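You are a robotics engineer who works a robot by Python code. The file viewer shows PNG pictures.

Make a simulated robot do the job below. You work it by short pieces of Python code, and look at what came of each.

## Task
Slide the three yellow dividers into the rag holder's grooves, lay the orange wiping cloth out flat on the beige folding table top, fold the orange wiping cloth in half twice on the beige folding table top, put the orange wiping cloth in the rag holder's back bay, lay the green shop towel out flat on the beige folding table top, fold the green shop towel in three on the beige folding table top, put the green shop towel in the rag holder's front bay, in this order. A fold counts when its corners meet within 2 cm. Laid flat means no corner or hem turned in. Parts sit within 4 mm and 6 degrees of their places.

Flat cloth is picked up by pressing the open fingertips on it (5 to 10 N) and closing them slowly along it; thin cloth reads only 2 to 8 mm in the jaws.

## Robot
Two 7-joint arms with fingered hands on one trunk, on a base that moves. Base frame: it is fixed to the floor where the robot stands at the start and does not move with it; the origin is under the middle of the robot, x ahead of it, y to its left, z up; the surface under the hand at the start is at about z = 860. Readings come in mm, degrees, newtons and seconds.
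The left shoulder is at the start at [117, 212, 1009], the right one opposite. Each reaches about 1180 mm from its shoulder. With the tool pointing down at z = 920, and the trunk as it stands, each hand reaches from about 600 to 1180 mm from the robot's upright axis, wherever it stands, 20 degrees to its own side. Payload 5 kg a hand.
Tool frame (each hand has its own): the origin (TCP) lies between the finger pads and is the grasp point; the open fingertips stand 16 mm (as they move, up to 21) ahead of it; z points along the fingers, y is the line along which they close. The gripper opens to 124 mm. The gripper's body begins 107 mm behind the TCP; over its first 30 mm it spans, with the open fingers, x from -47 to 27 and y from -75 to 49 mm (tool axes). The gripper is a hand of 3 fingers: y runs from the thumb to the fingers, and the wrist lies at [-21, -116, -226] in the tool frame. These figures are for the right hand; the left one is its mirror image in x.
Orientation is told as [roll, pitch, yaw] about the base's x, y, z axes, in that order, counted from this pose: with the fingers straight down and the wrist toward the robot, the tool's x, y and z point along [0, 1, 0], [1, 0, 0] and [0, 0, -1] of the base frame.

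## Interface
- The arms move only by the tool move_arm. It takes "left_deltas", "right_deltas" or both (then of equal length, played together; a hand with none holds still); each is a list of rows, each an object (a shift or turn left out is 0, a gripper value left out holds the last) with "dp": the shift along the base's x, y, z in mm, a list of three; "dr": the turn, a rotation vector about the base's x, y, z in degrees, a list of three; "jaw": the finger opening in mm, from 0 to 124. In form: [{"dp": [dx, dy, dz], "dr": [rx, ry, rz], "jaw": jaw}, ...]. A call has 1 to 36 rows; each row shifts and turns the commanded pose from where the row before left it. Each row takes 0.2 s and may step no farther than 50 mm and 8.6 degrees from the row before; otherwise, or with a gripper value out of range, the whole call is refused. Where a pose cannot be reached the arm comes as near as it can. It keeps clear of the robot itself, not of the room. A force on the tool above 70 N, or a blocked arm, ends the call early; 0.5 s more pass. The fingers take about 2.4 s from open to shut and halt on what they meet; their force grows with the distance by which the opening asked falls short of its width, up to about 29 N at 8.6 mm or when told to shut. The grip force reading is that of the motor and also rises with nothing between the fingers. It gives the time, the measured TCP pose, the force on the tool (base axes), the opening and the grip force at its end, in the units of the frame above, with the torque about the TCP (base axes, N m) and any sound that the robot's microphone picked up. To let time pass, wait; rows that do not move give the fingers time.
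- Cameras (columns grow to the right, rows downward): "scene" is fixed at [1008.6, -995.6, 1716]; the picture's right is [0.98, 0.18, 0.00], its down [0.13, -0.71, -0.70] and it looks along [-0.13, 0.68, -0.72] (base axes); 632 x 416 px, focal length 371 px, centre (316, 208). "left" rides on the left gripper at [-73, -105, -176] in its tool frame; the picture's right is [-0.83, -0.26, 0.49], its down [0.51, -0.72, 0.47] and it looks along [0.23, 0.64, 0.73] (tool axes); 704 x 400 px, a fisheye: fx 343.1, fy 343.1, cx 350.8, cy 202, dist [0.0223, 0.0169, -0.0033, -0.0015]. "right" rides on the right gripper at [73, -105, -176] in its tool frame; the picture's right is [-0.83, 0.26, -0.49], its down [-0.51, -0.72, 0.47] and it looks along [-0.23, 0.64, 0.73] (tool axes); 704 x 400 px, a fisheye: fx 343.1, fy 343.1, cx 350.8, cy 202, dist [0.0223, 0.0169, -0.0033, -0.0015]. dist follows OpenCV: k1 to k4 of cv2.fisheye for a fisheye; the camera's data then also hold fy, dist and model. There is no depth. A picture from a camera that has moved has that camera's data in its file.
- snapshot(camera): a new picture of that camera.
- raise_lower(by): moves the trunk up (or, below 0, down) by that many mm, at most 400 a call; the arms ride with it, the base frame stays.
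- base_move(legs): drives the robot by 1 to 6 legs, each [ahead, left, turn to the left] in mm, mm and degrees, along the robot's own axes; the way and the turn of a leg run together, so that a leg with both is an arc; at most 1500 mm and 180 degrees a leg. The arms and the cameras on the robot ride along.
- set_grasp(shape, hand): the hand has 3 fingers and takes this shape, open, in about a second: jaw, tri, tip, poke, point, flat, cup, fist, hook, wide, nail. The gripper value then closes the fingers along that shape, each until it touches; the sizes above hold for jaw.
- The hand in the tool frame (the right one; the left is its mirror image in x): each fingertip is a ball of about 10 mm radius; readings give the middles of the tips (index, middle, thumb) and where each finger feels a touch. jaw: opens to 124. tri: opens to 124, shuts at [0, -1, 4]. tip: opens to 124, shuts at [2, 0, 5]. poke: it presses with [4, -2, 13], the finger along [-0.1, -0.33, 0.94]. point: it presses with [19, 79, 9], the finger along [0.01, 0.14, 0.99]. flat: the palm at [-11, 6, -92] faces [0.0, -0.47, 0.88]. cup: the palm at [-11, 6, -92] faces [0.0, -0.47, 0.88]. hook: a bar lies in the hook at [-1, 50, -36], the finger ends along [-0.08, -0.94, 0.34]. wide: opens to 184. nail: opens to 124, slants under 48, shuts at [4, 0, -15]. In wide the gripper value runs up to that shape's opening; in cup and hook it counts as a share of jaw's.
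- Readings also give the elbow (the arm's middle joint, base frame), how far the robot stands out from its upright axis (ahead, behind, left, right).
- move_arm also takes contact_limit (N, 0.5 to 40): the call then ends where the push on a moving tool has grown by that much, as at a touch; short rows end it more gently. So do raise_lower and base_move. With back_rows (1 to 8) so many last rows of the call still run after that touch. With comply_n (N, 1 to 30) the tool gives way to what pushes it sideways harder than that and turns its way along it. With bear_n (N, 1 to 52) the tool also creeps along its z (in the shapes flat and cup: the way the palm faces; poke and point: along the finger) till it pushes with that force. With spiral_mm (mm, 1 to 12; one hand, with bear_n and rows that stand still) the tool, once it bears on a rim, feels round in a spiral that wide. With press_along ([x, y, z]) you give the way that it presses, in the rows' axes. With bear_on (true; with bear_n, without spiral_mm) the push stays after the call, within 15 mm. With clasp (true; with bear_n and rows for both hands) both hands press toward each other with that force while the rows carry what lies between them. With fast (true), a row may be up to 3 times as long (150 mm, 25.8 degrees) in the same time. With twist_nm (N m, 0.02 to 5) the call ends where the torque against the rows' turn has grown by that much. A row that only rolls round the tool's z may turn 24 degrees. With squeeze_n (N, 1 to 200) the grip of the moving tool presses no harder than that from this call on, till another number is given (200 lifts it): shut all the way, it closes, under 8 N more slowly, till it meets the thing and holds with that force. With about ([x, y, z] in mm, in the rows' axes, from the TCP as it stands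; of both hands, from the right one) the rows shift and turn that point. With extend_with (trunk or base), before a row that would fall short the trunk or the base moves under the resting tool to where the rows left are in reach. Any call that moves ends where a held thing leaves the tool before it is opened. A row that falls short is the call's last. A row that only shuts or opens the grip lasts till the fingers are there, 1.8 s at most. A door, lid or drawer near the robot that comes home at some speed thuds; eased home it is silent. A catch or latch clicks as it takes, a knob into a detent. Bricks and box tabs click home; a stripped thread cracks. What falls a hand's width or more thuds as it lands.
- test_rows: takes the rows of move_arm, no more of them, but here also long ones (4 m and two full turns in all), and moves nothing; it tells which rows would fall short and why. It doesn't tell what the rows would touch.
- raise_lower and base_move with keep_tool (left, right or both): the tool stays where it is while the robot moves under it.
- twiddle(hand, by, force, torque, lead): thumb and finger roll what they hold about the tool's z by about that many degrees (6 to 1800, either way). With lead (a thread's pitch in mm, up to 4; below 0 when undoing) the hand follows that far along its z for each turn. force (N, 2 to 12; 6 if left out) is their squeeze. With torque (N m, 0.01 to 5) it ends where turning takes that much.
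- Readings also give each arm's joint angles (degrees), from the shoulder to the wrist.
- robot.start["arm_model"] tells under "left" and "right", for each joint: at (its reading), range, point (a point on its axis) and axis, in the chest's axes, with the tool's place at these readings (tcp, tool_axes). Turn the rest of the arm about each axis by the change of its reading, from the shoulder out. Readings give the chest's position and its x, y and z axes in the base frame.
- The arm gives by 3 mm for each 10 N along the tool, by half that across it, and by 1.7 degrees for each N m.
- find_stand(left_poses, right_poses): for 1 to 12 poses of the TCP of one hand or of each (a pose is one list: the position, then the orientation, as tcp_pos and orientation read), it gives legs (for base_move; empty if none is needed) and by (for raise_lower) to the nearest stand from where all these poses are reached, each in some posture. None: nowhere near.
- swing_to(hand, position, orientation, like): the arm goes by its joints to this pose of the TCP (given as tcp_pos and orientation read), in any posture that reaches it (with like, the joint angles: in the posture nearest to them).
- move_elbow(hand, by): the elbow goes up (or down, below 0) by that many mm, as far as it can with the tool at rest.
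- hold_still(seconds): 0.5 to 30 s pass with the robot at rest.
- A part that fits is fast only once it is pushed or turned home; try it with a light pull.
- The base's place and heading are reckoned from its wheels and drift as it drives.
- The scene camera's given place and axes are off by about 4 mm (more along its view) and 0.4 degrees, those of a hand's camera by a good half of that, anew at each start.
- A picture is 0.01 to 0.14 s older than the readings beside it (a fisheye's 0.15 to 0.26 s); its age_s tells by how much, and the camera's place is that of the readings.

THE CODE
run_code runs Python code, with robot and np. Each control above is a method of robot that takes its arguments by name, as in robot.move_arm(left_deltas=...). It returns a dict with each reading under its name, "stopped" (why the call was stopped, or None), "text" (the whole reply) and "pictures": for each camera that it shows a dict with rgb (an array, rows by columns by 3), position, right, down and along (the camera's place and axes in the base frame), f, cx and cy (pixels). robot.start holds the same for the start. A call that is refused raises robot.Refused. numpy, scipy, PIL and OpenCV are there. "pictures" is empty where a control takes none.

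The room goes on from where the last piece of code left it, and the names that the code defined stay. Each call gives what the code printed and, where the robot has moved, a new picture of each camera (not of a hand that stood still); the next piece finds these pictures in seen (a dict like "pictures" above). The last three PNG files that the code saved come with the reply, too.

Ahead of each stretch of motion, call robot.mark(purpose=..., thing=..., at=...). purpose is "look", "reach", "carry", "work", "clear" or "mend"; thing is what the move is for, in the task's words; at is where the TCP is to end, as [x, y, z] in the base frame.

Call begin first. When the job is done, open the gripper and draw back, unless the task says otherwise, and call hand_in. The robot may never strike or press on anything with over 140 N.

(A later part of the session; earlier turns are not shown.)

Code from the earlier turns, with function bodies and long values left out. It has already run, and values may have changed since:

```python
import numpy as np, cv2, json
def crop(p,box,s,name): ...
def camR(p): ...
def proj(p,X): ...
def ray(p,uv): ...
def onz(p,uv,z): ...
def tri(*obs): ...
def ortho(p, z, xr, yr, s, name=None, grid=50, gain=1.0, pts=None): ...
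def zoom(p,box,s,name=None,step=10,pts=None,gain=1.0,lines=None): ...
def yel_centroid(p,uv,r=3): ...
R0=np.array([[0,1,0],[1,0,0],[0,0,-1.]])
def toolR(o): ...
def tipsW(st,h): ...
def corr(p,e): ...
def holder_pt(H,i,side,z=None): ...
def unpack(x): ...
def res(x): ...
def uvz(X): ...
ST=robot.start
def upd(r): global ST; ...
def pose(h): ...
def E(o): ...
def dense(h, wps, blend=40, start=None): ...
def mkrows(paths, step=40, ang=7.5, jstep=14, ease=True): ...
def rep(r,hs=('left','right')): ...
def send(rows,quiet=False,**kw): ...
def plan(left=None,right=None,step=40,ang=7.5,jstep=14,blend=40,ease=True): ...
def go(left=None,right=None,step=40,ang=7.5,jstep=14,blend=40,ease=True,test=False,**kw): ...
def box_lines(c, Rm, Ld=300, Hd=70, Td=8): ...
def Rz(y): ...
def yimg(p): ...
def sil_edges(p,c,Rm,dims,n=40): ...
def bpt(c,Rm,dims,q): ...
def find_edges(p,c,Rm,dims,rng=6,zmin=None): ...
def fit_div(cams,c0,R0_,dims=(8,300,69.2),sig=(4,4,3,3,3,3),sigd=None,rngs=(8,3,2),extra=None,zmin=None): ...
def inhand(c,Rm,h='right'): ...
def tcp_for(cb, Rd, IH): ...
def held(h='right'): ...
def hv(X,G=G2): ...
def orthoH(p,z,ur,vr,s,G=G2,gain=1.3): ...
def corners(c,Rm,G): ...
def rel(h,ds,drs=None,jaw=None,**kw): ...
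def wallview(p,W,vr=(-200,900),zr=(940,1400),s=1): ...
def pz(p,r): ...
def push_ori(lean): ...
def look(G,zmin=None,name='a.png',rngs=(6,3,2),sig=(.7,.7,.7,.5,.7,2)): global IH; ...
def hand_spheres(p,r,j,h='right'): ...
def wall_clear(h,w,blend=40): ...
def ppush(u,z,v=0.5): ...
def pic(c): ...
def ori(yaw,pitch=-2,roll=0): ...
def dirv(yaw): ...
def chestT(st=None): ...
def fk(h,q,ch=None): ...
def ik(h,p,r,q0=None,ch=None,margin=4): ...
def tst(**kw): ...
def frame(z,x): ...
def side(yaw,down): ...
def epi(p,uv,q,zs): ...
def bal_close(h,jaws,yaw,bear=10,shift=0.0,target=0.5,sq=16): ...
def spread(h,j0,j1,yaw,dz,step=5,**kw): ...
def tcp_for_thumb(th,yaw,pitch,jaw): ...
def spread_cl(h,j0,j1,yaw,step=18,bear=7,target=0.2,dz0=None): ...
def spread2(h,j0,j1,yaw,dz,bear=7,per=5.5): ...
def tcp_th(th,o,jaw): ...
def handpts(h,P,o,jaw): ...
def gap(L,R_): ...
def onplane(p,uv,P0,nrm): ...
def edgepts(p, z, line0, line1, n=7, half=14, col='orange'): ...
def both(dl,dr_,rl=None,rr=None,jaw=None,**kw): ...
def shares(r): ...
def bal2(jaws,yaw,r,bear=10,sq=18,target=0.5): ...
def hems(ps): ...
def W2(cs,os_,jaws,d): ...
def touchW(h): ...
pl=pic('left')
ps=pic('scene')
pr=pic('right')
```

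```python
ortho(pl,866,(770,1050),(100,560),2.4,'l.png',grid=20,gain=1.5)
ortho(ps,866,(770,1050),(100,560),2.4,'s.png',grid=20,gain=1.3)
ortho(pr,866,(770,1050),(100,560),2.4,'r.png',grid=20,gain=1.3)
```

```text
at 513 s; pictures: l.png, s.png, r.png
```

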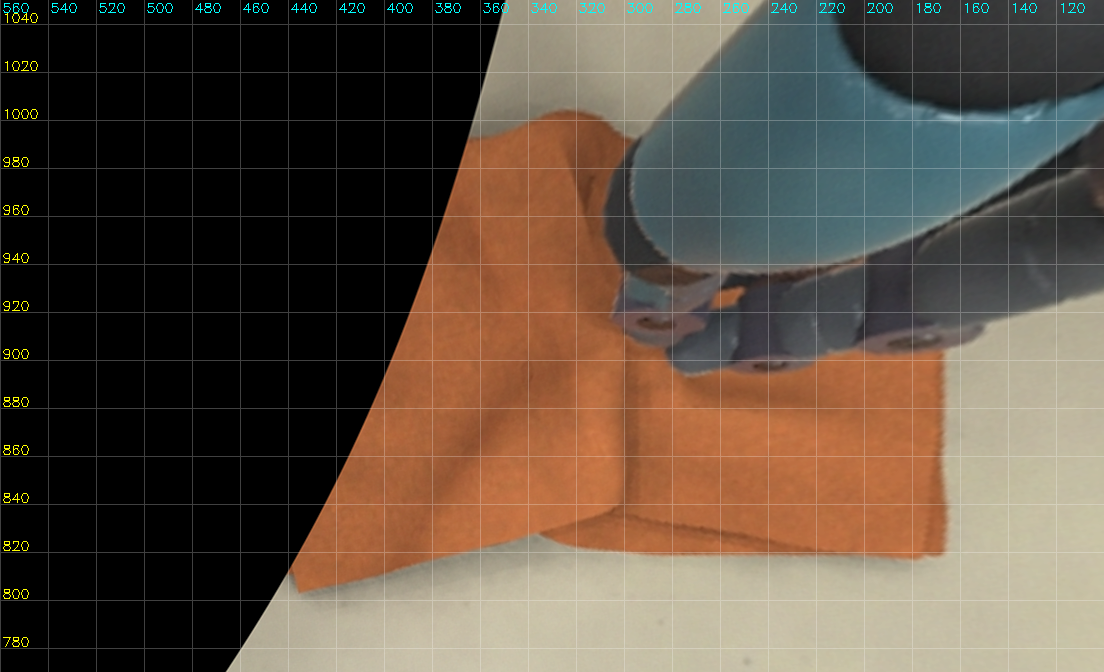

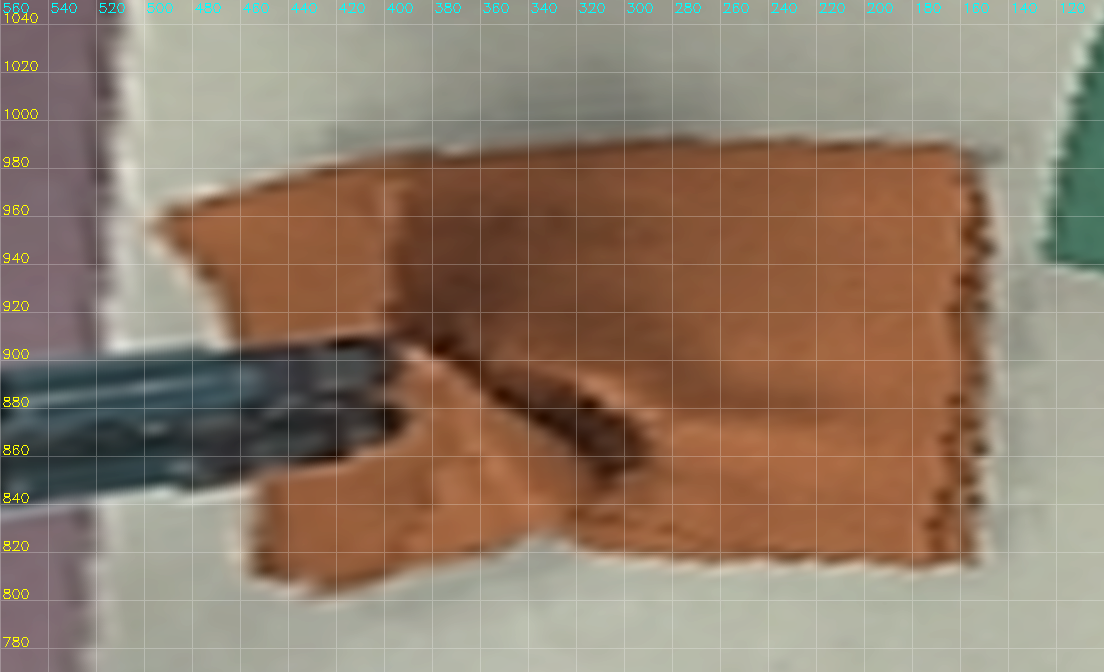

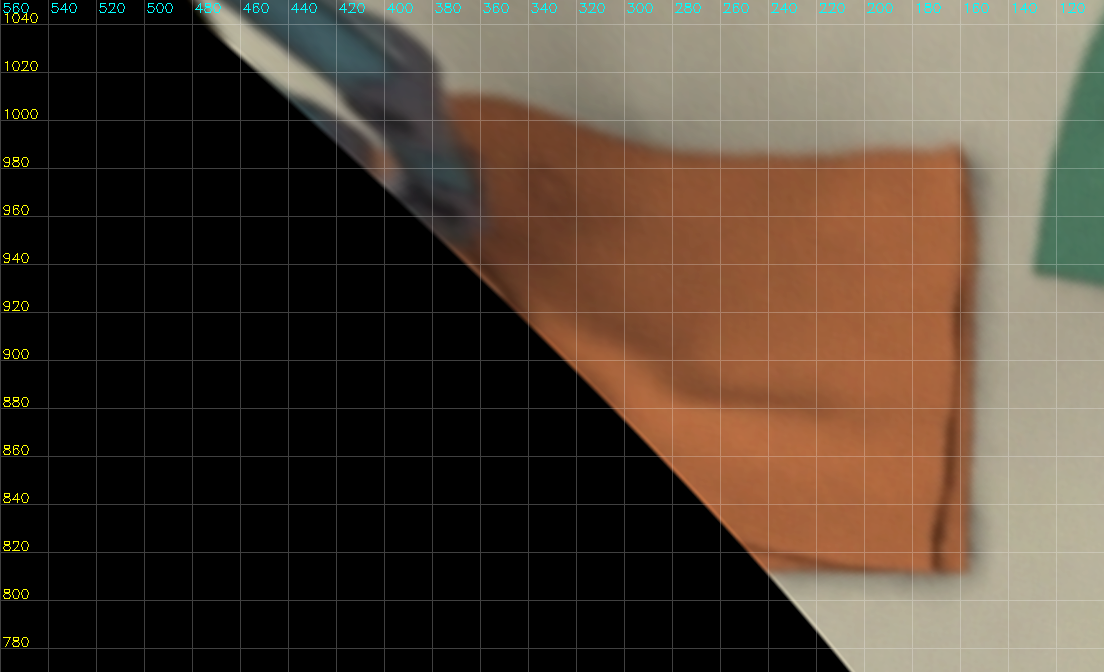

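```python
p0=dict(pl); p0['position']=np.array(pl['position'])+(np.array([890.7,315.0,875.7])-np.array([891.7,316.7,935.3]))
for uv in [(398,275),(420,254),(443,259),(455,262),(459,260),(375,272)]:
    print(uv,[np.round(onplane(p0,uv,np.array([0,y,0.]),np.array([0,1,0.])),0) for y in (305,315,325)])
for q in ([891,315,873],[891,315,900],[860,315,900],[830,315,900],[825,315,866]): print(q,proj(p0,np.array(q,float)),proj(ps,np.array(q,float)))
print(robot.start['text'][:1500])
```

```text
(398, 275) [array([879., 305., 822.]), array([874., 315., 842.]), array([869., 325., 862.])]
(420, 254) [array([856., 305., 834.]), array([853., 315., 853.]), array([850., 325., 872.])]
(443, 259) [array([845., 305., 807.]), array([843., 315., 829.]), array([841., 325., 850.])]
(455, 262) [array([839., 305., 791.]), array([838., 315., 814.]), array([836., 325., 837.])]
(459, 260) [array([835., 305., 790.]), array([834., 315., 813.]), array([833., 325., 836.])]
(375, 272) [array([888., 305., 843.]), array([883., 315., 862.]), array([877., 325., 880.])]
[891, 315, 873] [355.6 272.6] [347.8 121. ]
[891, 315, 900] [332.3 257.7] [348.3 115.2]
[860, 315, 900] [379.3 230.1] [340.6 114.4]
[830, 315, 900] [427.6 201. ] [333.2 113.7]
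[825, 315, 866] [452.3 223.3] [331.7 120.8]
clock: 0.0
left_tcp_pos: [591.8, 288.7, 1160.1]
left_orientation: [-0.1, -0.1, -0.1]
left_force: [0.0, 0.3, 0.5]
left_ft_torque: [-0.02, 0.01, -0.01]
left_width: 123.4
left_grasp_force: 0.1
left_shape: jaw
left_fingertips: [[-8.8, 70.5, 3.9], [15.8, 71.1, 4.6], [0.1, -71.7, 1.7]]
left_joint angles: [139.2, 59.4, -44.2, 119.2, 87.8, -115.2, 53.7]
left_elbow: [373.9, 611.2, 1077.2]
right_tcp_pos: [707.7, -266.3, 1131.3]
right_orientation: [-0.1, 0.0, 0.0]
right_force: [0.2, -0.2, 0.7]
right_ft_torque: [-0.03, 0.01, -0.03]
right_width: 123.8
right_grasp_force: 0.1
right_shape: jaw
right_fingertips: [[8.7, 71.2, 4.4], [-15.9, 72.2, 5.5], [0.2, -72.0, 1.9]]
right_joint angles: [129.8, 49.2, -41.7, 109.2, -107.6, 113.9, -133.9]
right_elbow: [447.1, -558.4, 1034.7]
trunk travel left (down, up): [-200.0, 363.0]
robot x, y, heading: [-1.3, 0.7, -0.1]
stands out: [804.0, 304.0, 706.0, 655.0]
chest position: [101.8, -0.3, 1022.5]
chest axes: [[0.766, 0.0, -0.6429], [0.0, 1.0, 0.0], [0.6429, 0.0, 0.766]]
at 513 s; pictures: none, as the robot has not moved
```

```python
def tcp_fi(fpos,o,jaw):
    M=(o*R0).as_matrix() if hasattr(R0,'as_matrix') else o.as_matrix()@R0
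    return np.array(fpos,float)-M@np.array([0,jaw/2+10.3,5.5])
oL=ori(-80,14); oR=ori(-2,-14)
PL=tcp_fi([862,425,900.],oL,40); PR=tcp_th(np.array([862,188,895.]),oR,40)
print(PL,PR)
WL=[((885,360,950),ori(-88,4),14),(PL+[0,0,25],oL,36),(PL,oL,40)]
WR=[((800,30,1010),ori(-6,-8),44),(PR+[0,-5,35],oR,40),(PR,oR,40)]
r=tst(left=WL,right=WR)
if 'every row' in r['text']:
    robot.mark(purpose='mend',thing='orange wiping cloth',at=[float(v) for v in PL])
    r=go(left=WL,right=WR)
    print(tipsW(ST,'left'),tipsW(ST,'right'))
    pl=pic('left'); pr=pic('right'); ps=pic('scene')
    ortho(pl,866,(770,1050),(100,560),2.4,'l.png',grid=20,gain=1.5)
    ortho(pr,866,(770,1050),(100,560),2.4,'r.png',grid=20,gain=1.3)
```

```text
[857.1 452.6 912.7] [890.1 187.  906.1]
13 rows: every row is in reach
left [857.6, 451.4, 914.3] [0.3, 13.9, -79.9] F [-0.4, 0.0, 0.0] T [0.03, 0.02, 0.02] w 38.7 g 0.2
right [890.2, 188.5, 907.4] [0.1, -14.1, -2.2] F [-0.3, -0.3, -0.7] T [0.0, 0.02, 0.01] w 39.7 g 0.1
  | left joints allow a turn about the tool's z of: [120.0, -210.0] / right joints allow a turn about the tool's z of: [320.0, -60.0]
[[853.9 422.5 902.8]
 [878.9 427.  902.5]
 [852.7 481.4 918.8]] [[920.2 195.7 909.5]
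 [920.  170.7 909.2]
 [860.5 189.5 895.4]]
at 516 s; pictures: scene, right, left, l.png, r.png
```

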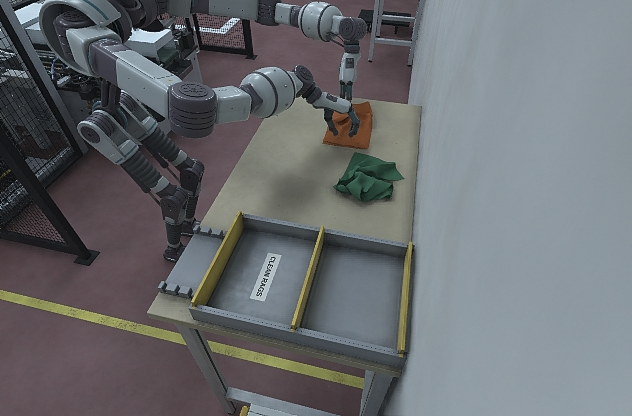

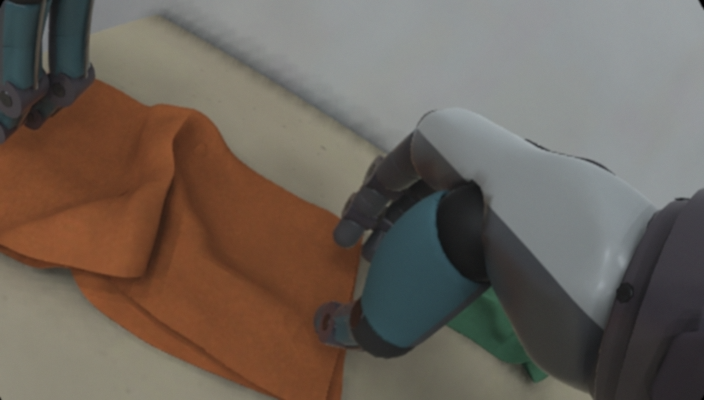

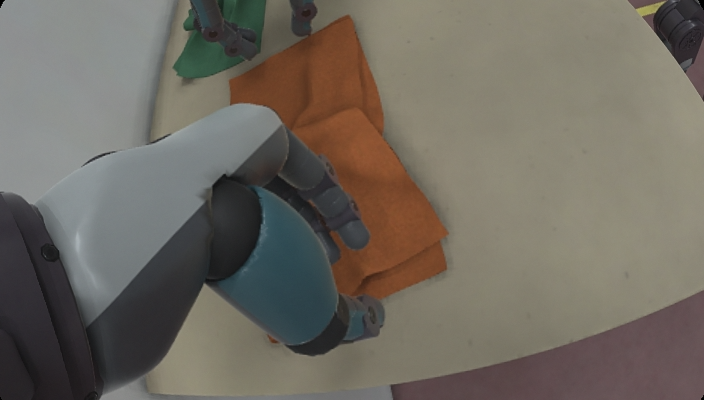

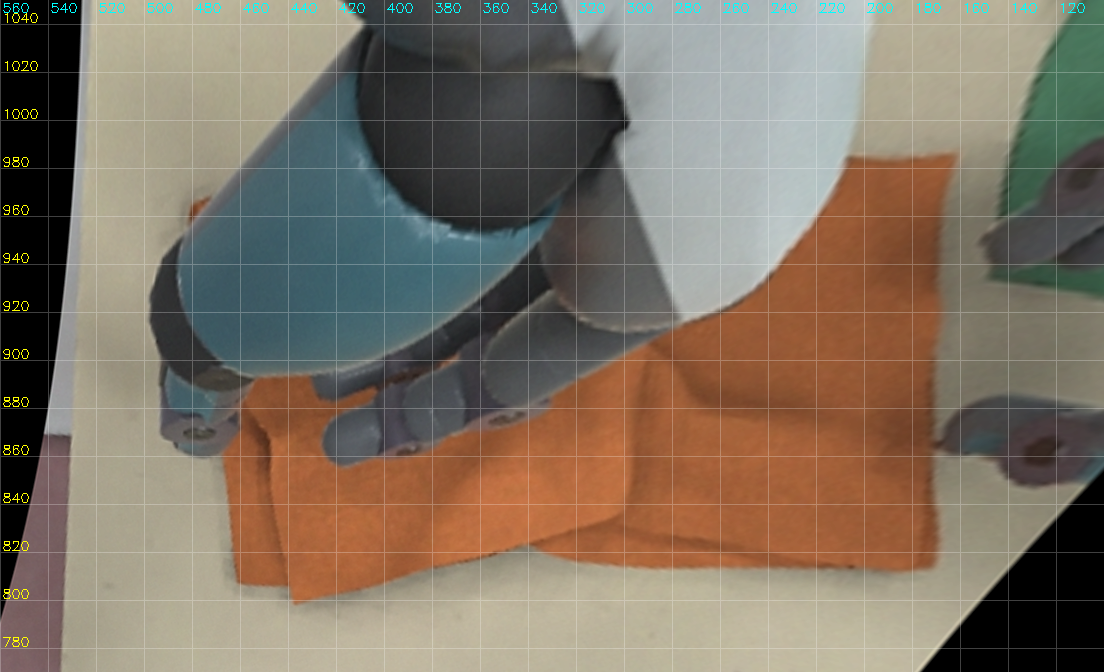

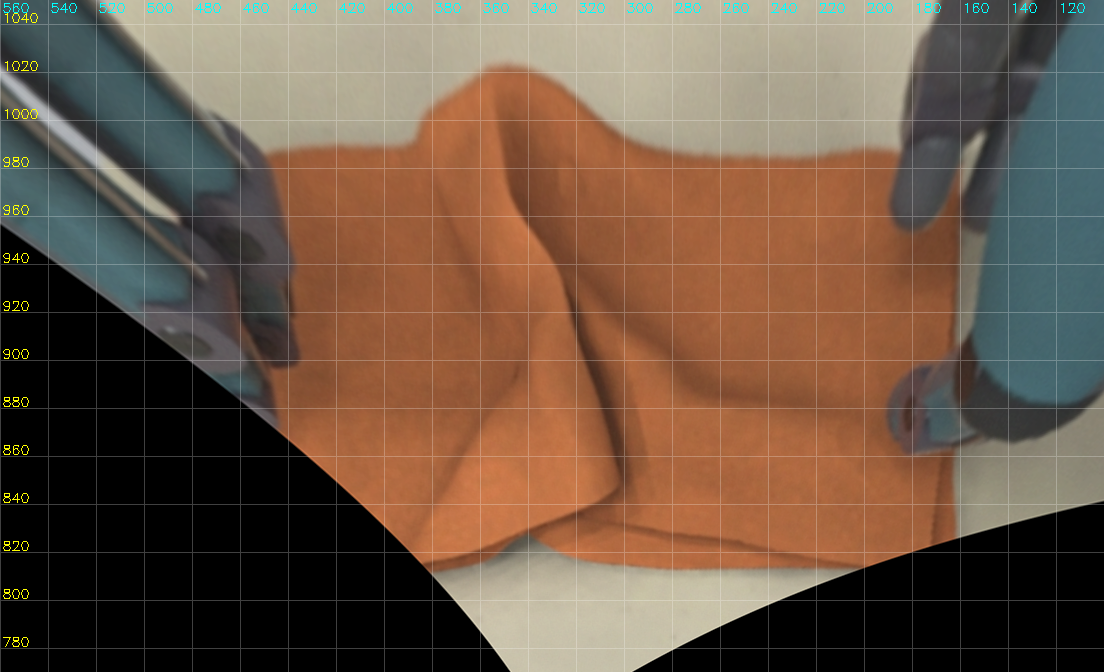

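```python
robot.mark(purpose='mend',thing='orange wiping cloth',at=[871,505,885])
r=both([[0,0,-12],[0,0,-8]],[[0,0,-10],[0,0,-7]],quiet=True)
r=rel('right',[[0,0,0],[0,0,0],[0,-4,0],[0,-5,0],[0,-3,0]],bear_n=7,bear_on=True,press_along=[0,0,-1])
r=rel('left',[[0,0,0],[0,0,0]],bear_n=2.5,press_along=[0,0,-1],quiet=True); print(r['left_force'],r['left_tcp_pos'])
ds=[[1,3,0],[2,6,0],[2,8,0],[2,8,0],[2,7,0],[2,5,0],[1,4,0],[1,3,0],[1,3,0],[0,3,0],[0,0,0]]
r=rel('left',ds,drs=[[0,0,-1.4]]*8+[[0,0,0]]*3,bear_n=2.5,press_along=[0,0,-1])
print(tipsW(ST,'left'),tipsW(ST,'right'))
pl=pic('left'); pr=pic('right'); ps=pic('scene')
ortho(pl,866,(770,1050),(100,560),2.4,'l.png',grid=20,gain=1.5)
ortho(pr,866,(770,1050),(100,560),2.4,'r.png',grid=20,gain=1.3)
```

```text
right [889.1, 178.2, 883.9] [0.3, -13.8, -2.2] F [0.3, 1.4, 7.1] T [0.06, 0.13, -0.04] w 39.6 g 0.0
  | right joints allow a turn about the tool's z of: [330.0, -60.0]
[0.0, -0.5, -0.4] [857.0, 452.4, 890.9]
left [871.6, 500.4, 883.6] [0.2, 13.6, -91.1] F [1.2, -1.0, 2.8] T [-0.1, 0.03, -0.01] w 39.6 g 0.0
  | left joints allow a turn about the tool's z of: [100.0, -160.0]
[[862.4 472.6 872.3]
 [887.8 472.3 871.9]
 [871.9 530.8 887.6]] [[919.9 183.4 887. ]
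 [919.8 158.4 886.6]
 [860.7 177.4 873.7]]
at 522 s; pictures: scene, right, left, l.png, r.png
```

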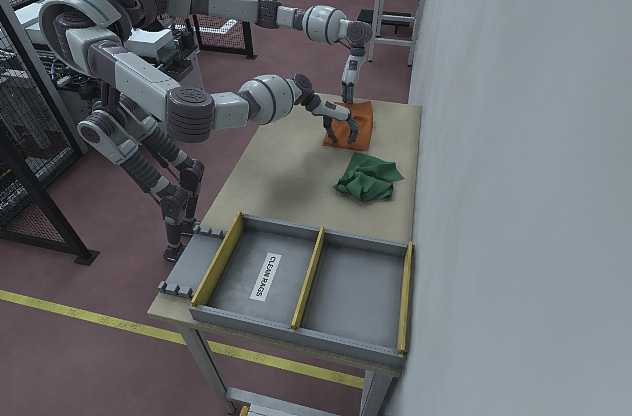

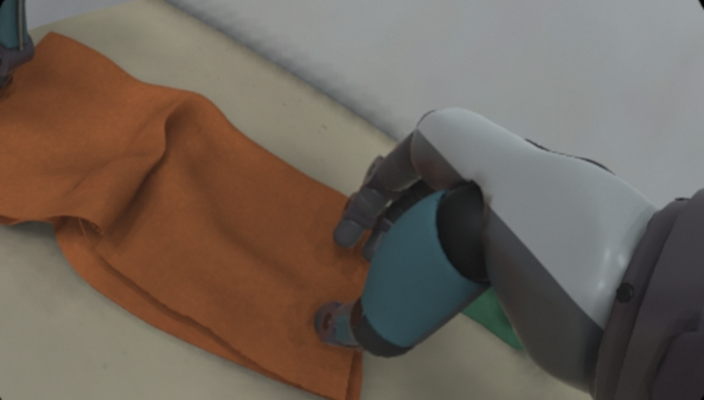

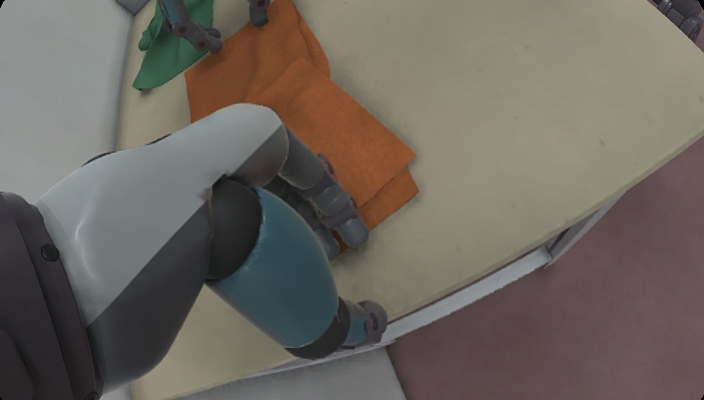

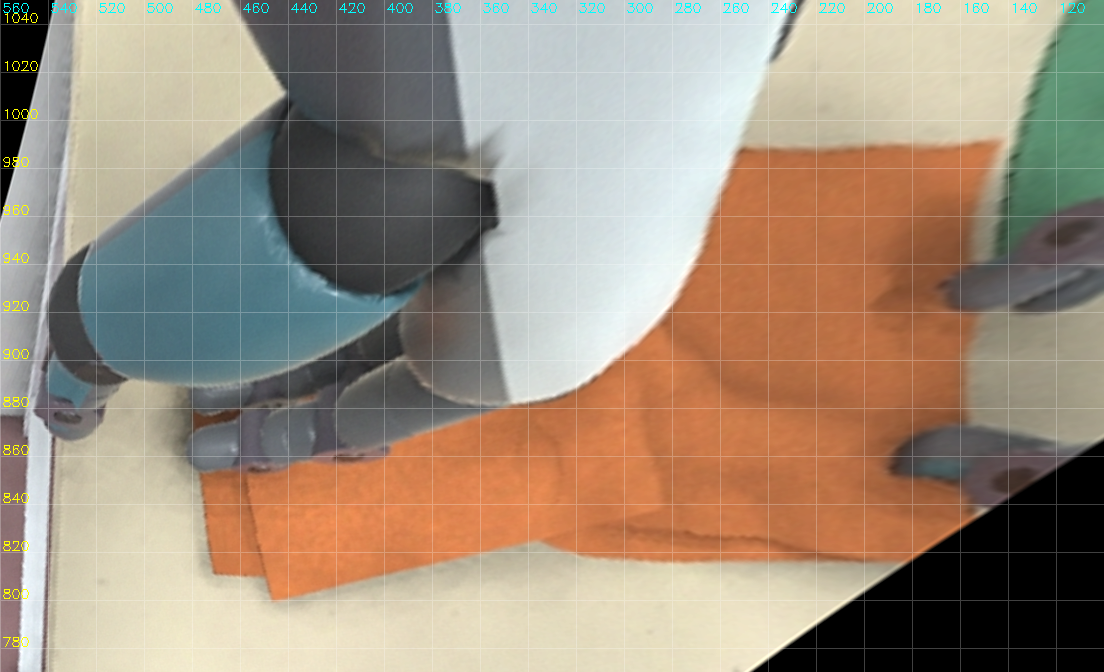

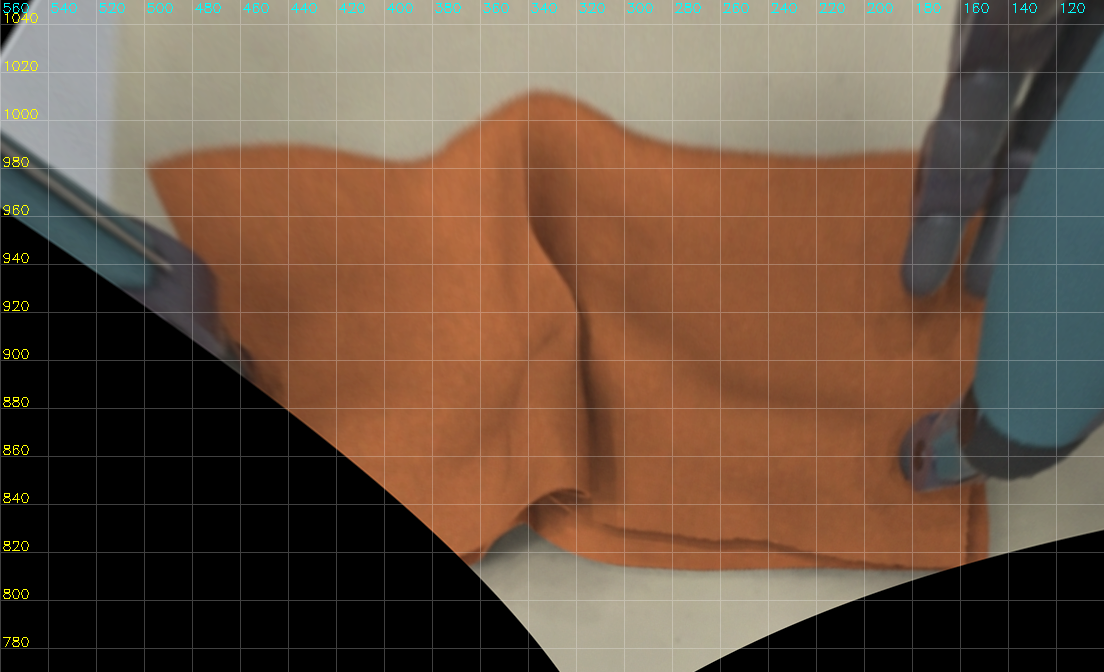

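```python
zoom(pr,(20,130,200,290),6,'r.png',gain=1.7)
zoom(pl,(290,130,450,270),6,'l.png',gain=1.6)
```

```text
at 522 s; pictures: r.png, l.png
```

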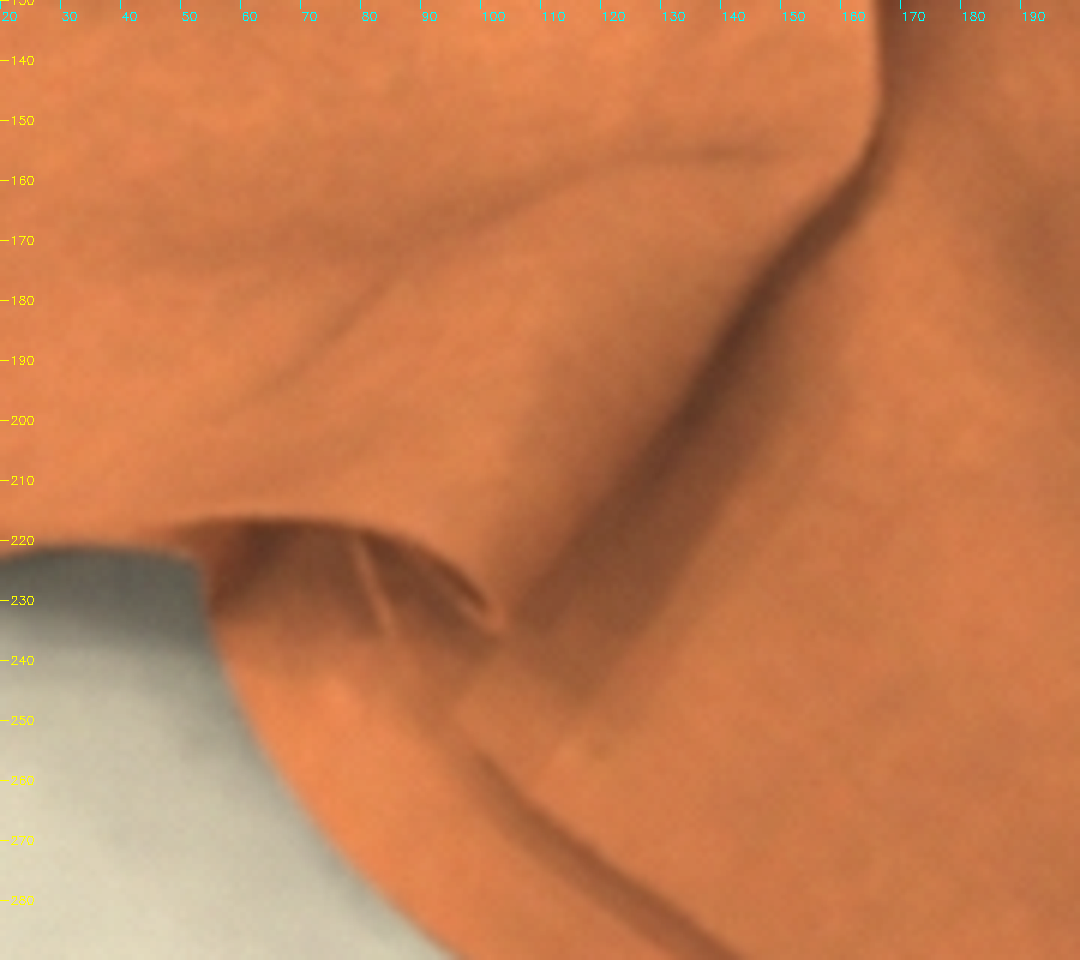

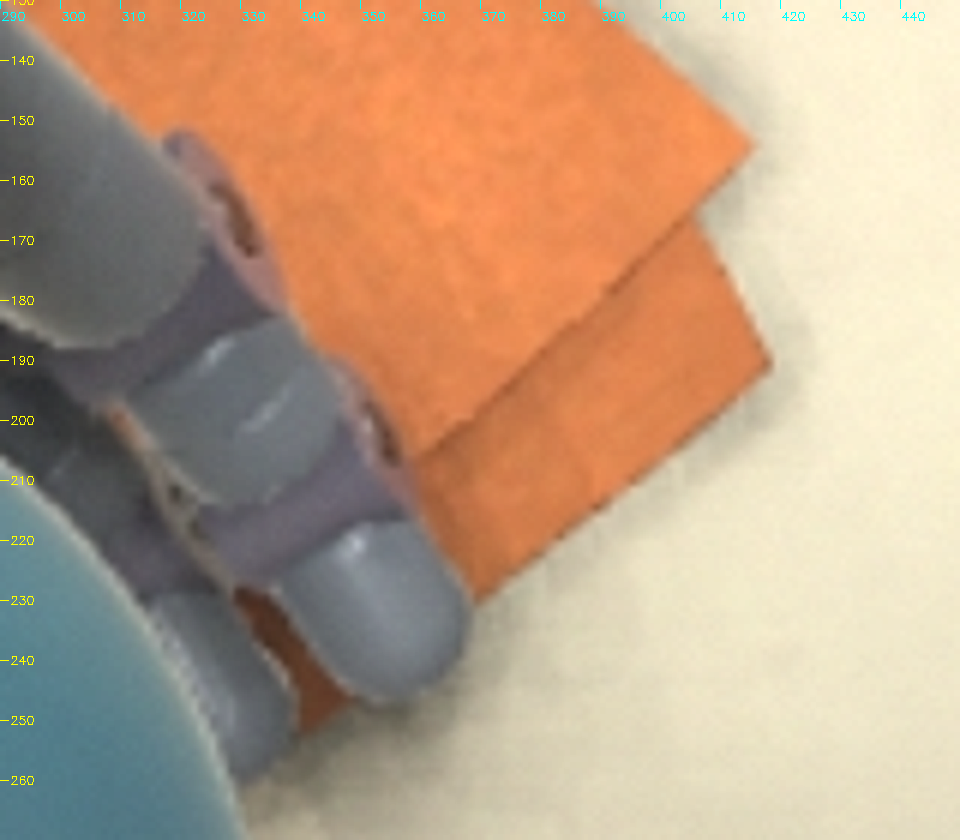

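```python
robot.mark(purpose='mend',thing='orange wiping cloth',at=[873,510,885])
r=rel('left',[[0,0,9],[-4,-14,5],[-5,-16,-2],[0,-2,-9]],drs=[[0,0,0],[0,0,4],[0,0,5],[0,0,0]],quiet=True)
for i in range(3):
    r=rel('left',[[0,0,0],[0,0,0]],bear_n=3,press_along=[0,0,-1],quiet=True); print(r['left_force'],r['left_tcp_pos'])
    if r['left_force'][2]>1.8: break
ds=[[1,3,0],[2,6,0],[2,7,0],[2,6,0],[2,5,0],[1,4,0],[1,4,0],[1,4,0],[0,3,0],[0,0,0]]
r=rel('left',ds,drs=[[0,0,-1.5]]*6+[[0,0,0]]*4,bear_n=2.8,press_along=[0,0,-1])
print(tipsW(ST,'left'),tipsW(ST,'right'),ST['right_force'])
pl=pic('left'); pr=pic('right'); ps=pic('scene')
ortho(pl,866,(770,1050),(100,560),2.4,'l.png',grid=20,gain=1.5)
ortho(pr,866,(770,1050),(100,560),2.4,'r.png',grid=20,gain=1.3)
```

```text
[0.0, -0.2, 3.4] [860.5, 469.5, 884.1]
left [873.0, 511.7, 884.3] [-0.1, 13.8, -91.4] F [0.5, -1.8, 3.7] T [-0.1, 0.06, -0.01] w 40.4 g 0.1
  | left joints allow a turn about the tool's z of: [100.0, -160.0]
[[862.9 484.  872.8]
 [889.  483.5 872.4]
 [873.4 542.1 888.4]] [[920.  183.7 885.3]
 [919.9 158.7 884.9]
 [860.6 177.4 873.3]] [0.8, -0.9, 5.8]
at 527 s; pictures: scene, left, l.png, r.png
```

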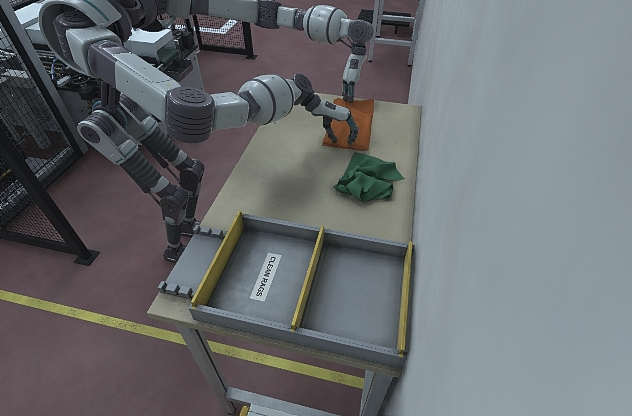

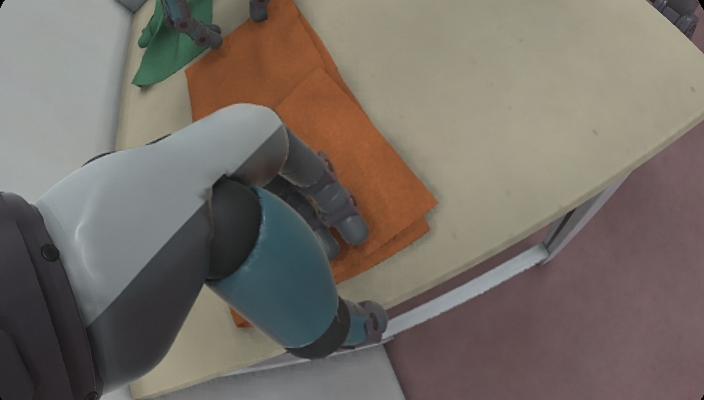

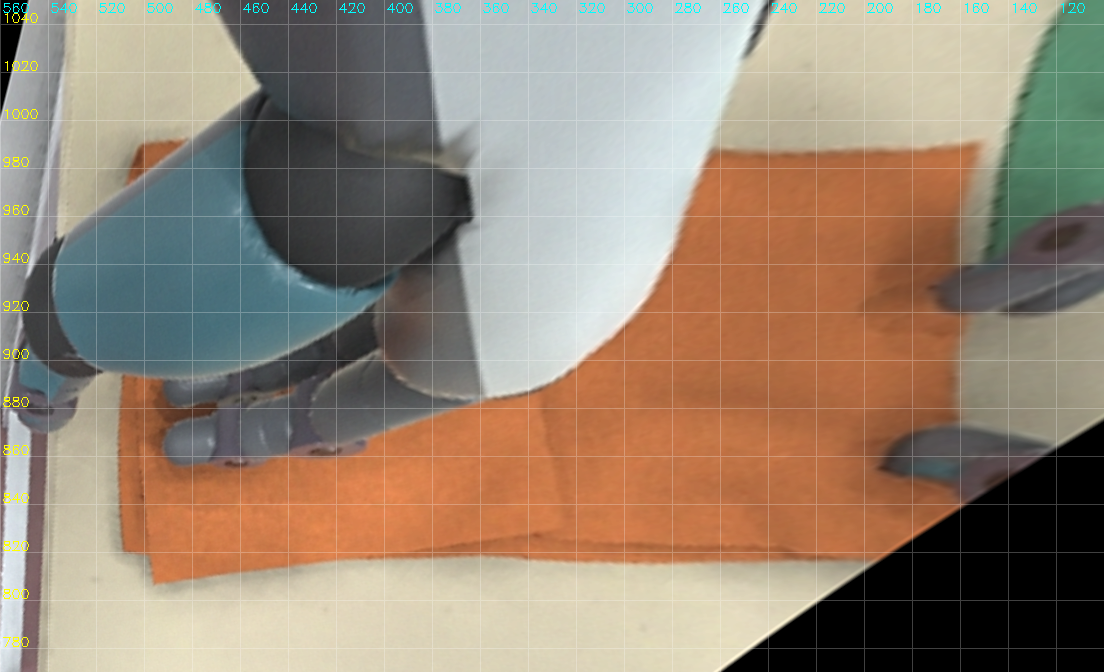

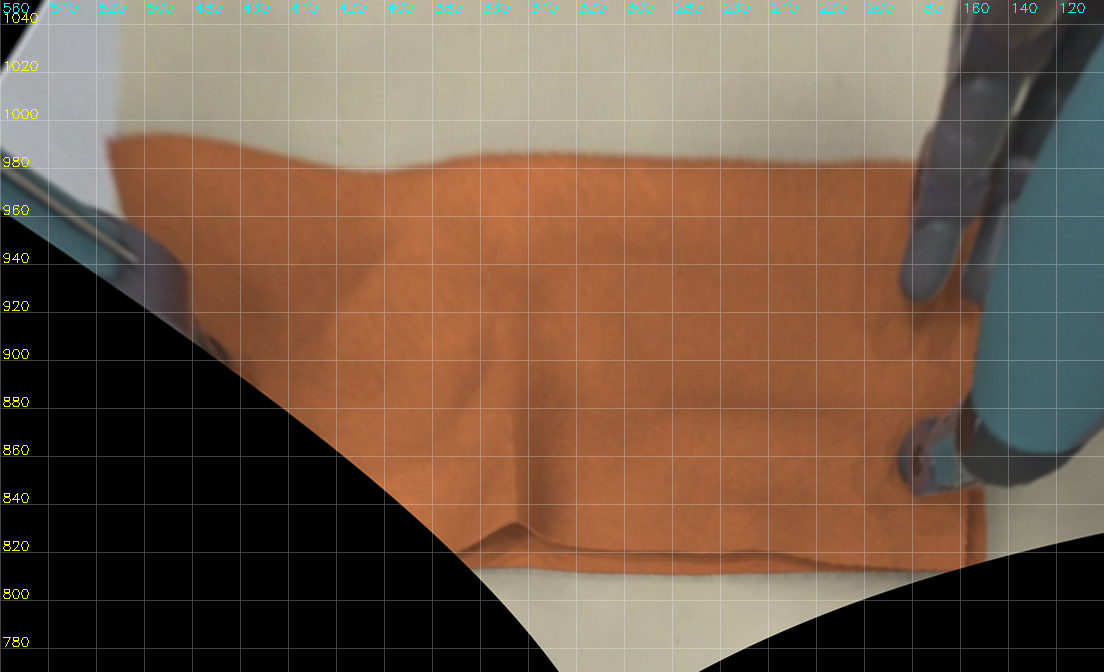

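```python
r=rel('left',[[3,3,0],[3,3,0],[3,3,0],[0,0,0]],drs=[[0,0,-1.2]]*3+[[0,0,0]],bear_n=2.8,press_along=[0,0,-1])
r=rel('left',[[0,0,0],[0,0,0]],bear_n=7,bear_on=True,press_along=[0,0,-1])
r=rel('right',[[0,0,0],[0,0,0],[0,-3,0],[0,-3,0],[0,-3,0],[0,0,0]],bear_n=2.5,press_along=[0,0,-1])
print(tipsW(ST,'left'),tipsW(ST,'right'))
pl=pic('left'); pr=pic('right'); ps=pic('scene')
ortho(pl,866,(770,1050),(100,560),2.4,'l.png',grid=20,gain=1.5)
ortho(pr,866,(770,1050),(100,560),2.4,'r.png',grid=20,gain=1.3)
```

```text
left [880.5, 521.7, 884.2] [-0.2, 14.0, -94.8] F [0.3, -1.2, 2.4] T [-0.12, 0.08, -0.01] w 40.2 g 0.0
  | left joints allow a turn about the tool's z of: [100.0, -170.0]
left [881.0, 521.4, 884.2] [-0.3, 13.8, -94.6] F [1.3, -2.2, 7.6] T [-0.23, 0.08, 0.05] w 39.7 g 0.1
  | left joints allow a turn about the tool's z of: [100.0, -170.0]
right [888.5, 166.8, 884.5] [0.3, -13.9, -2.2] F [-0.5, 2.3, 1.7] T [0.07, 0.07, -0.05] w 40.2 g 0.0
  | right joints allow a turn about the tool's z of: [330.0, -50.0]
[[870.5 495.  871.9]
 [893.3 492.6 872. ]
 [883.2 552.3 888. ]] [[918.5 174.  886.5]
 [918.3 149.  886.1]
 [858.5 168.4 873.6]]
at 531 s; pictures: scene, right, left, l.png, r.png
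```

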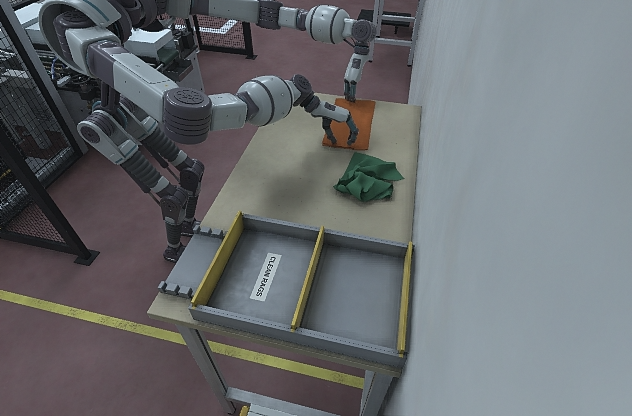

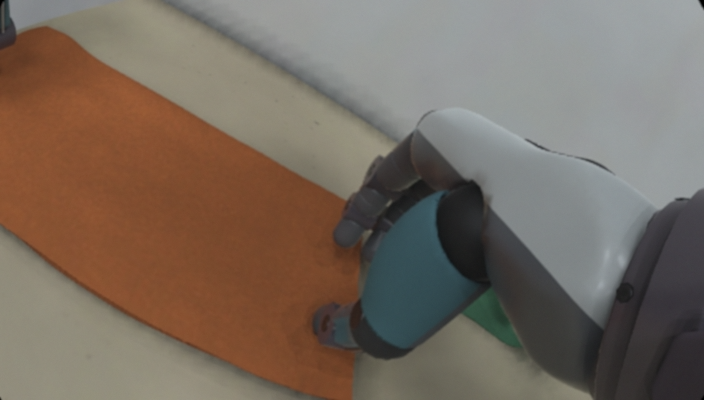

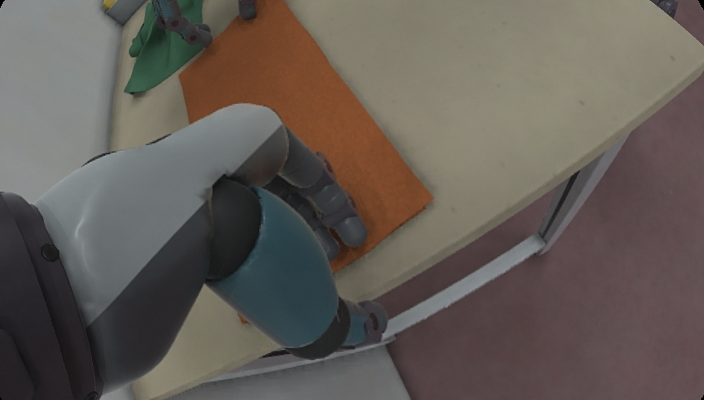

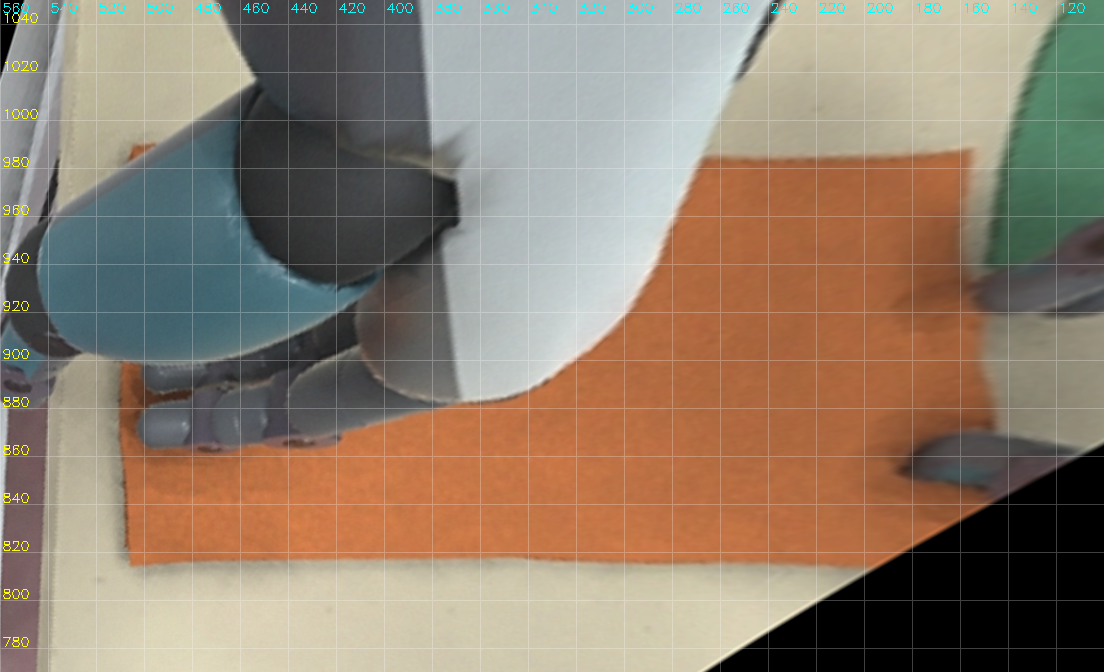

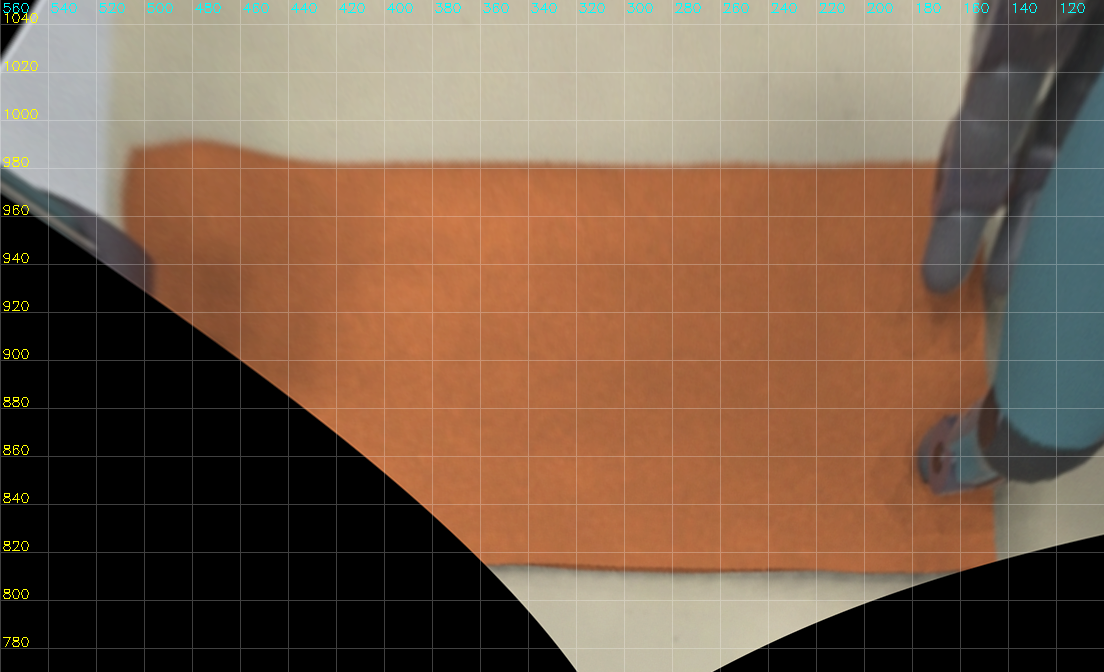

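```python
o2=ori(-90,0)
WL=[((881,518,905),ori(-94,13),40),((895,440,945),ori(-92,7),64),((908,328,935),o2,84),((908,328,908),o2,84)]
WR=[((888,169,905),ori(-2,-14),40),((820,120,975),ori(-2,-12),42),((720,60,1005),ori(0,-12),44),((700,50,1010),ori(0,-12),44)]
r=tst(left=WL,right=WR)
if 'every row' in r['text']:
    robot.mark(purpose='reach',thing='orange wiping cloth',at=[908,328,885])
    r=go(left=WL,right=WR)
    pl=pic('left'); pr=pic('right'); ps=pic('scene')
    ortho(pl,866,(770,1050),(100,560),2.4,'l.png',grid=20,gain=1.5)
    ortho(pr,866,(770,1050),(100,560),2.4,'r.png',grid=20,gain=1.3)
    ortho(ps,865,(770,1050),(100,560),2.4,'s.png',grid=20,gain=1.3)
    print(tipsW(ST,'left'))
```

```text
9 rows: every row is in reach
left [908.1, 327.8, 901.5] [0.2, 0.2, -90.2] F [-0.2, 0.4, -0.4] T [-0.02, -0.03, 0.0] w 81.5 g 0.0
right [699.7, 50.6, 1009.0] [-0.4, -12.3, 0.1] F [0.6, -0.4, -0.1] T [0.0, 0.01, -0.01] w 42.7 g 0.0
  | left joints allow a turn about the tool's z of: [50.0, -240.0] / right joints allow a turn about the tool's z of: [290.0, -50.0]
[[900.  275.6 896.1]
 [923.7 277.  896.8]
 [908.2 379.8 897.1]]
at 533 s; pictures: scene, right, left, l.png, r.png, s.png
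```

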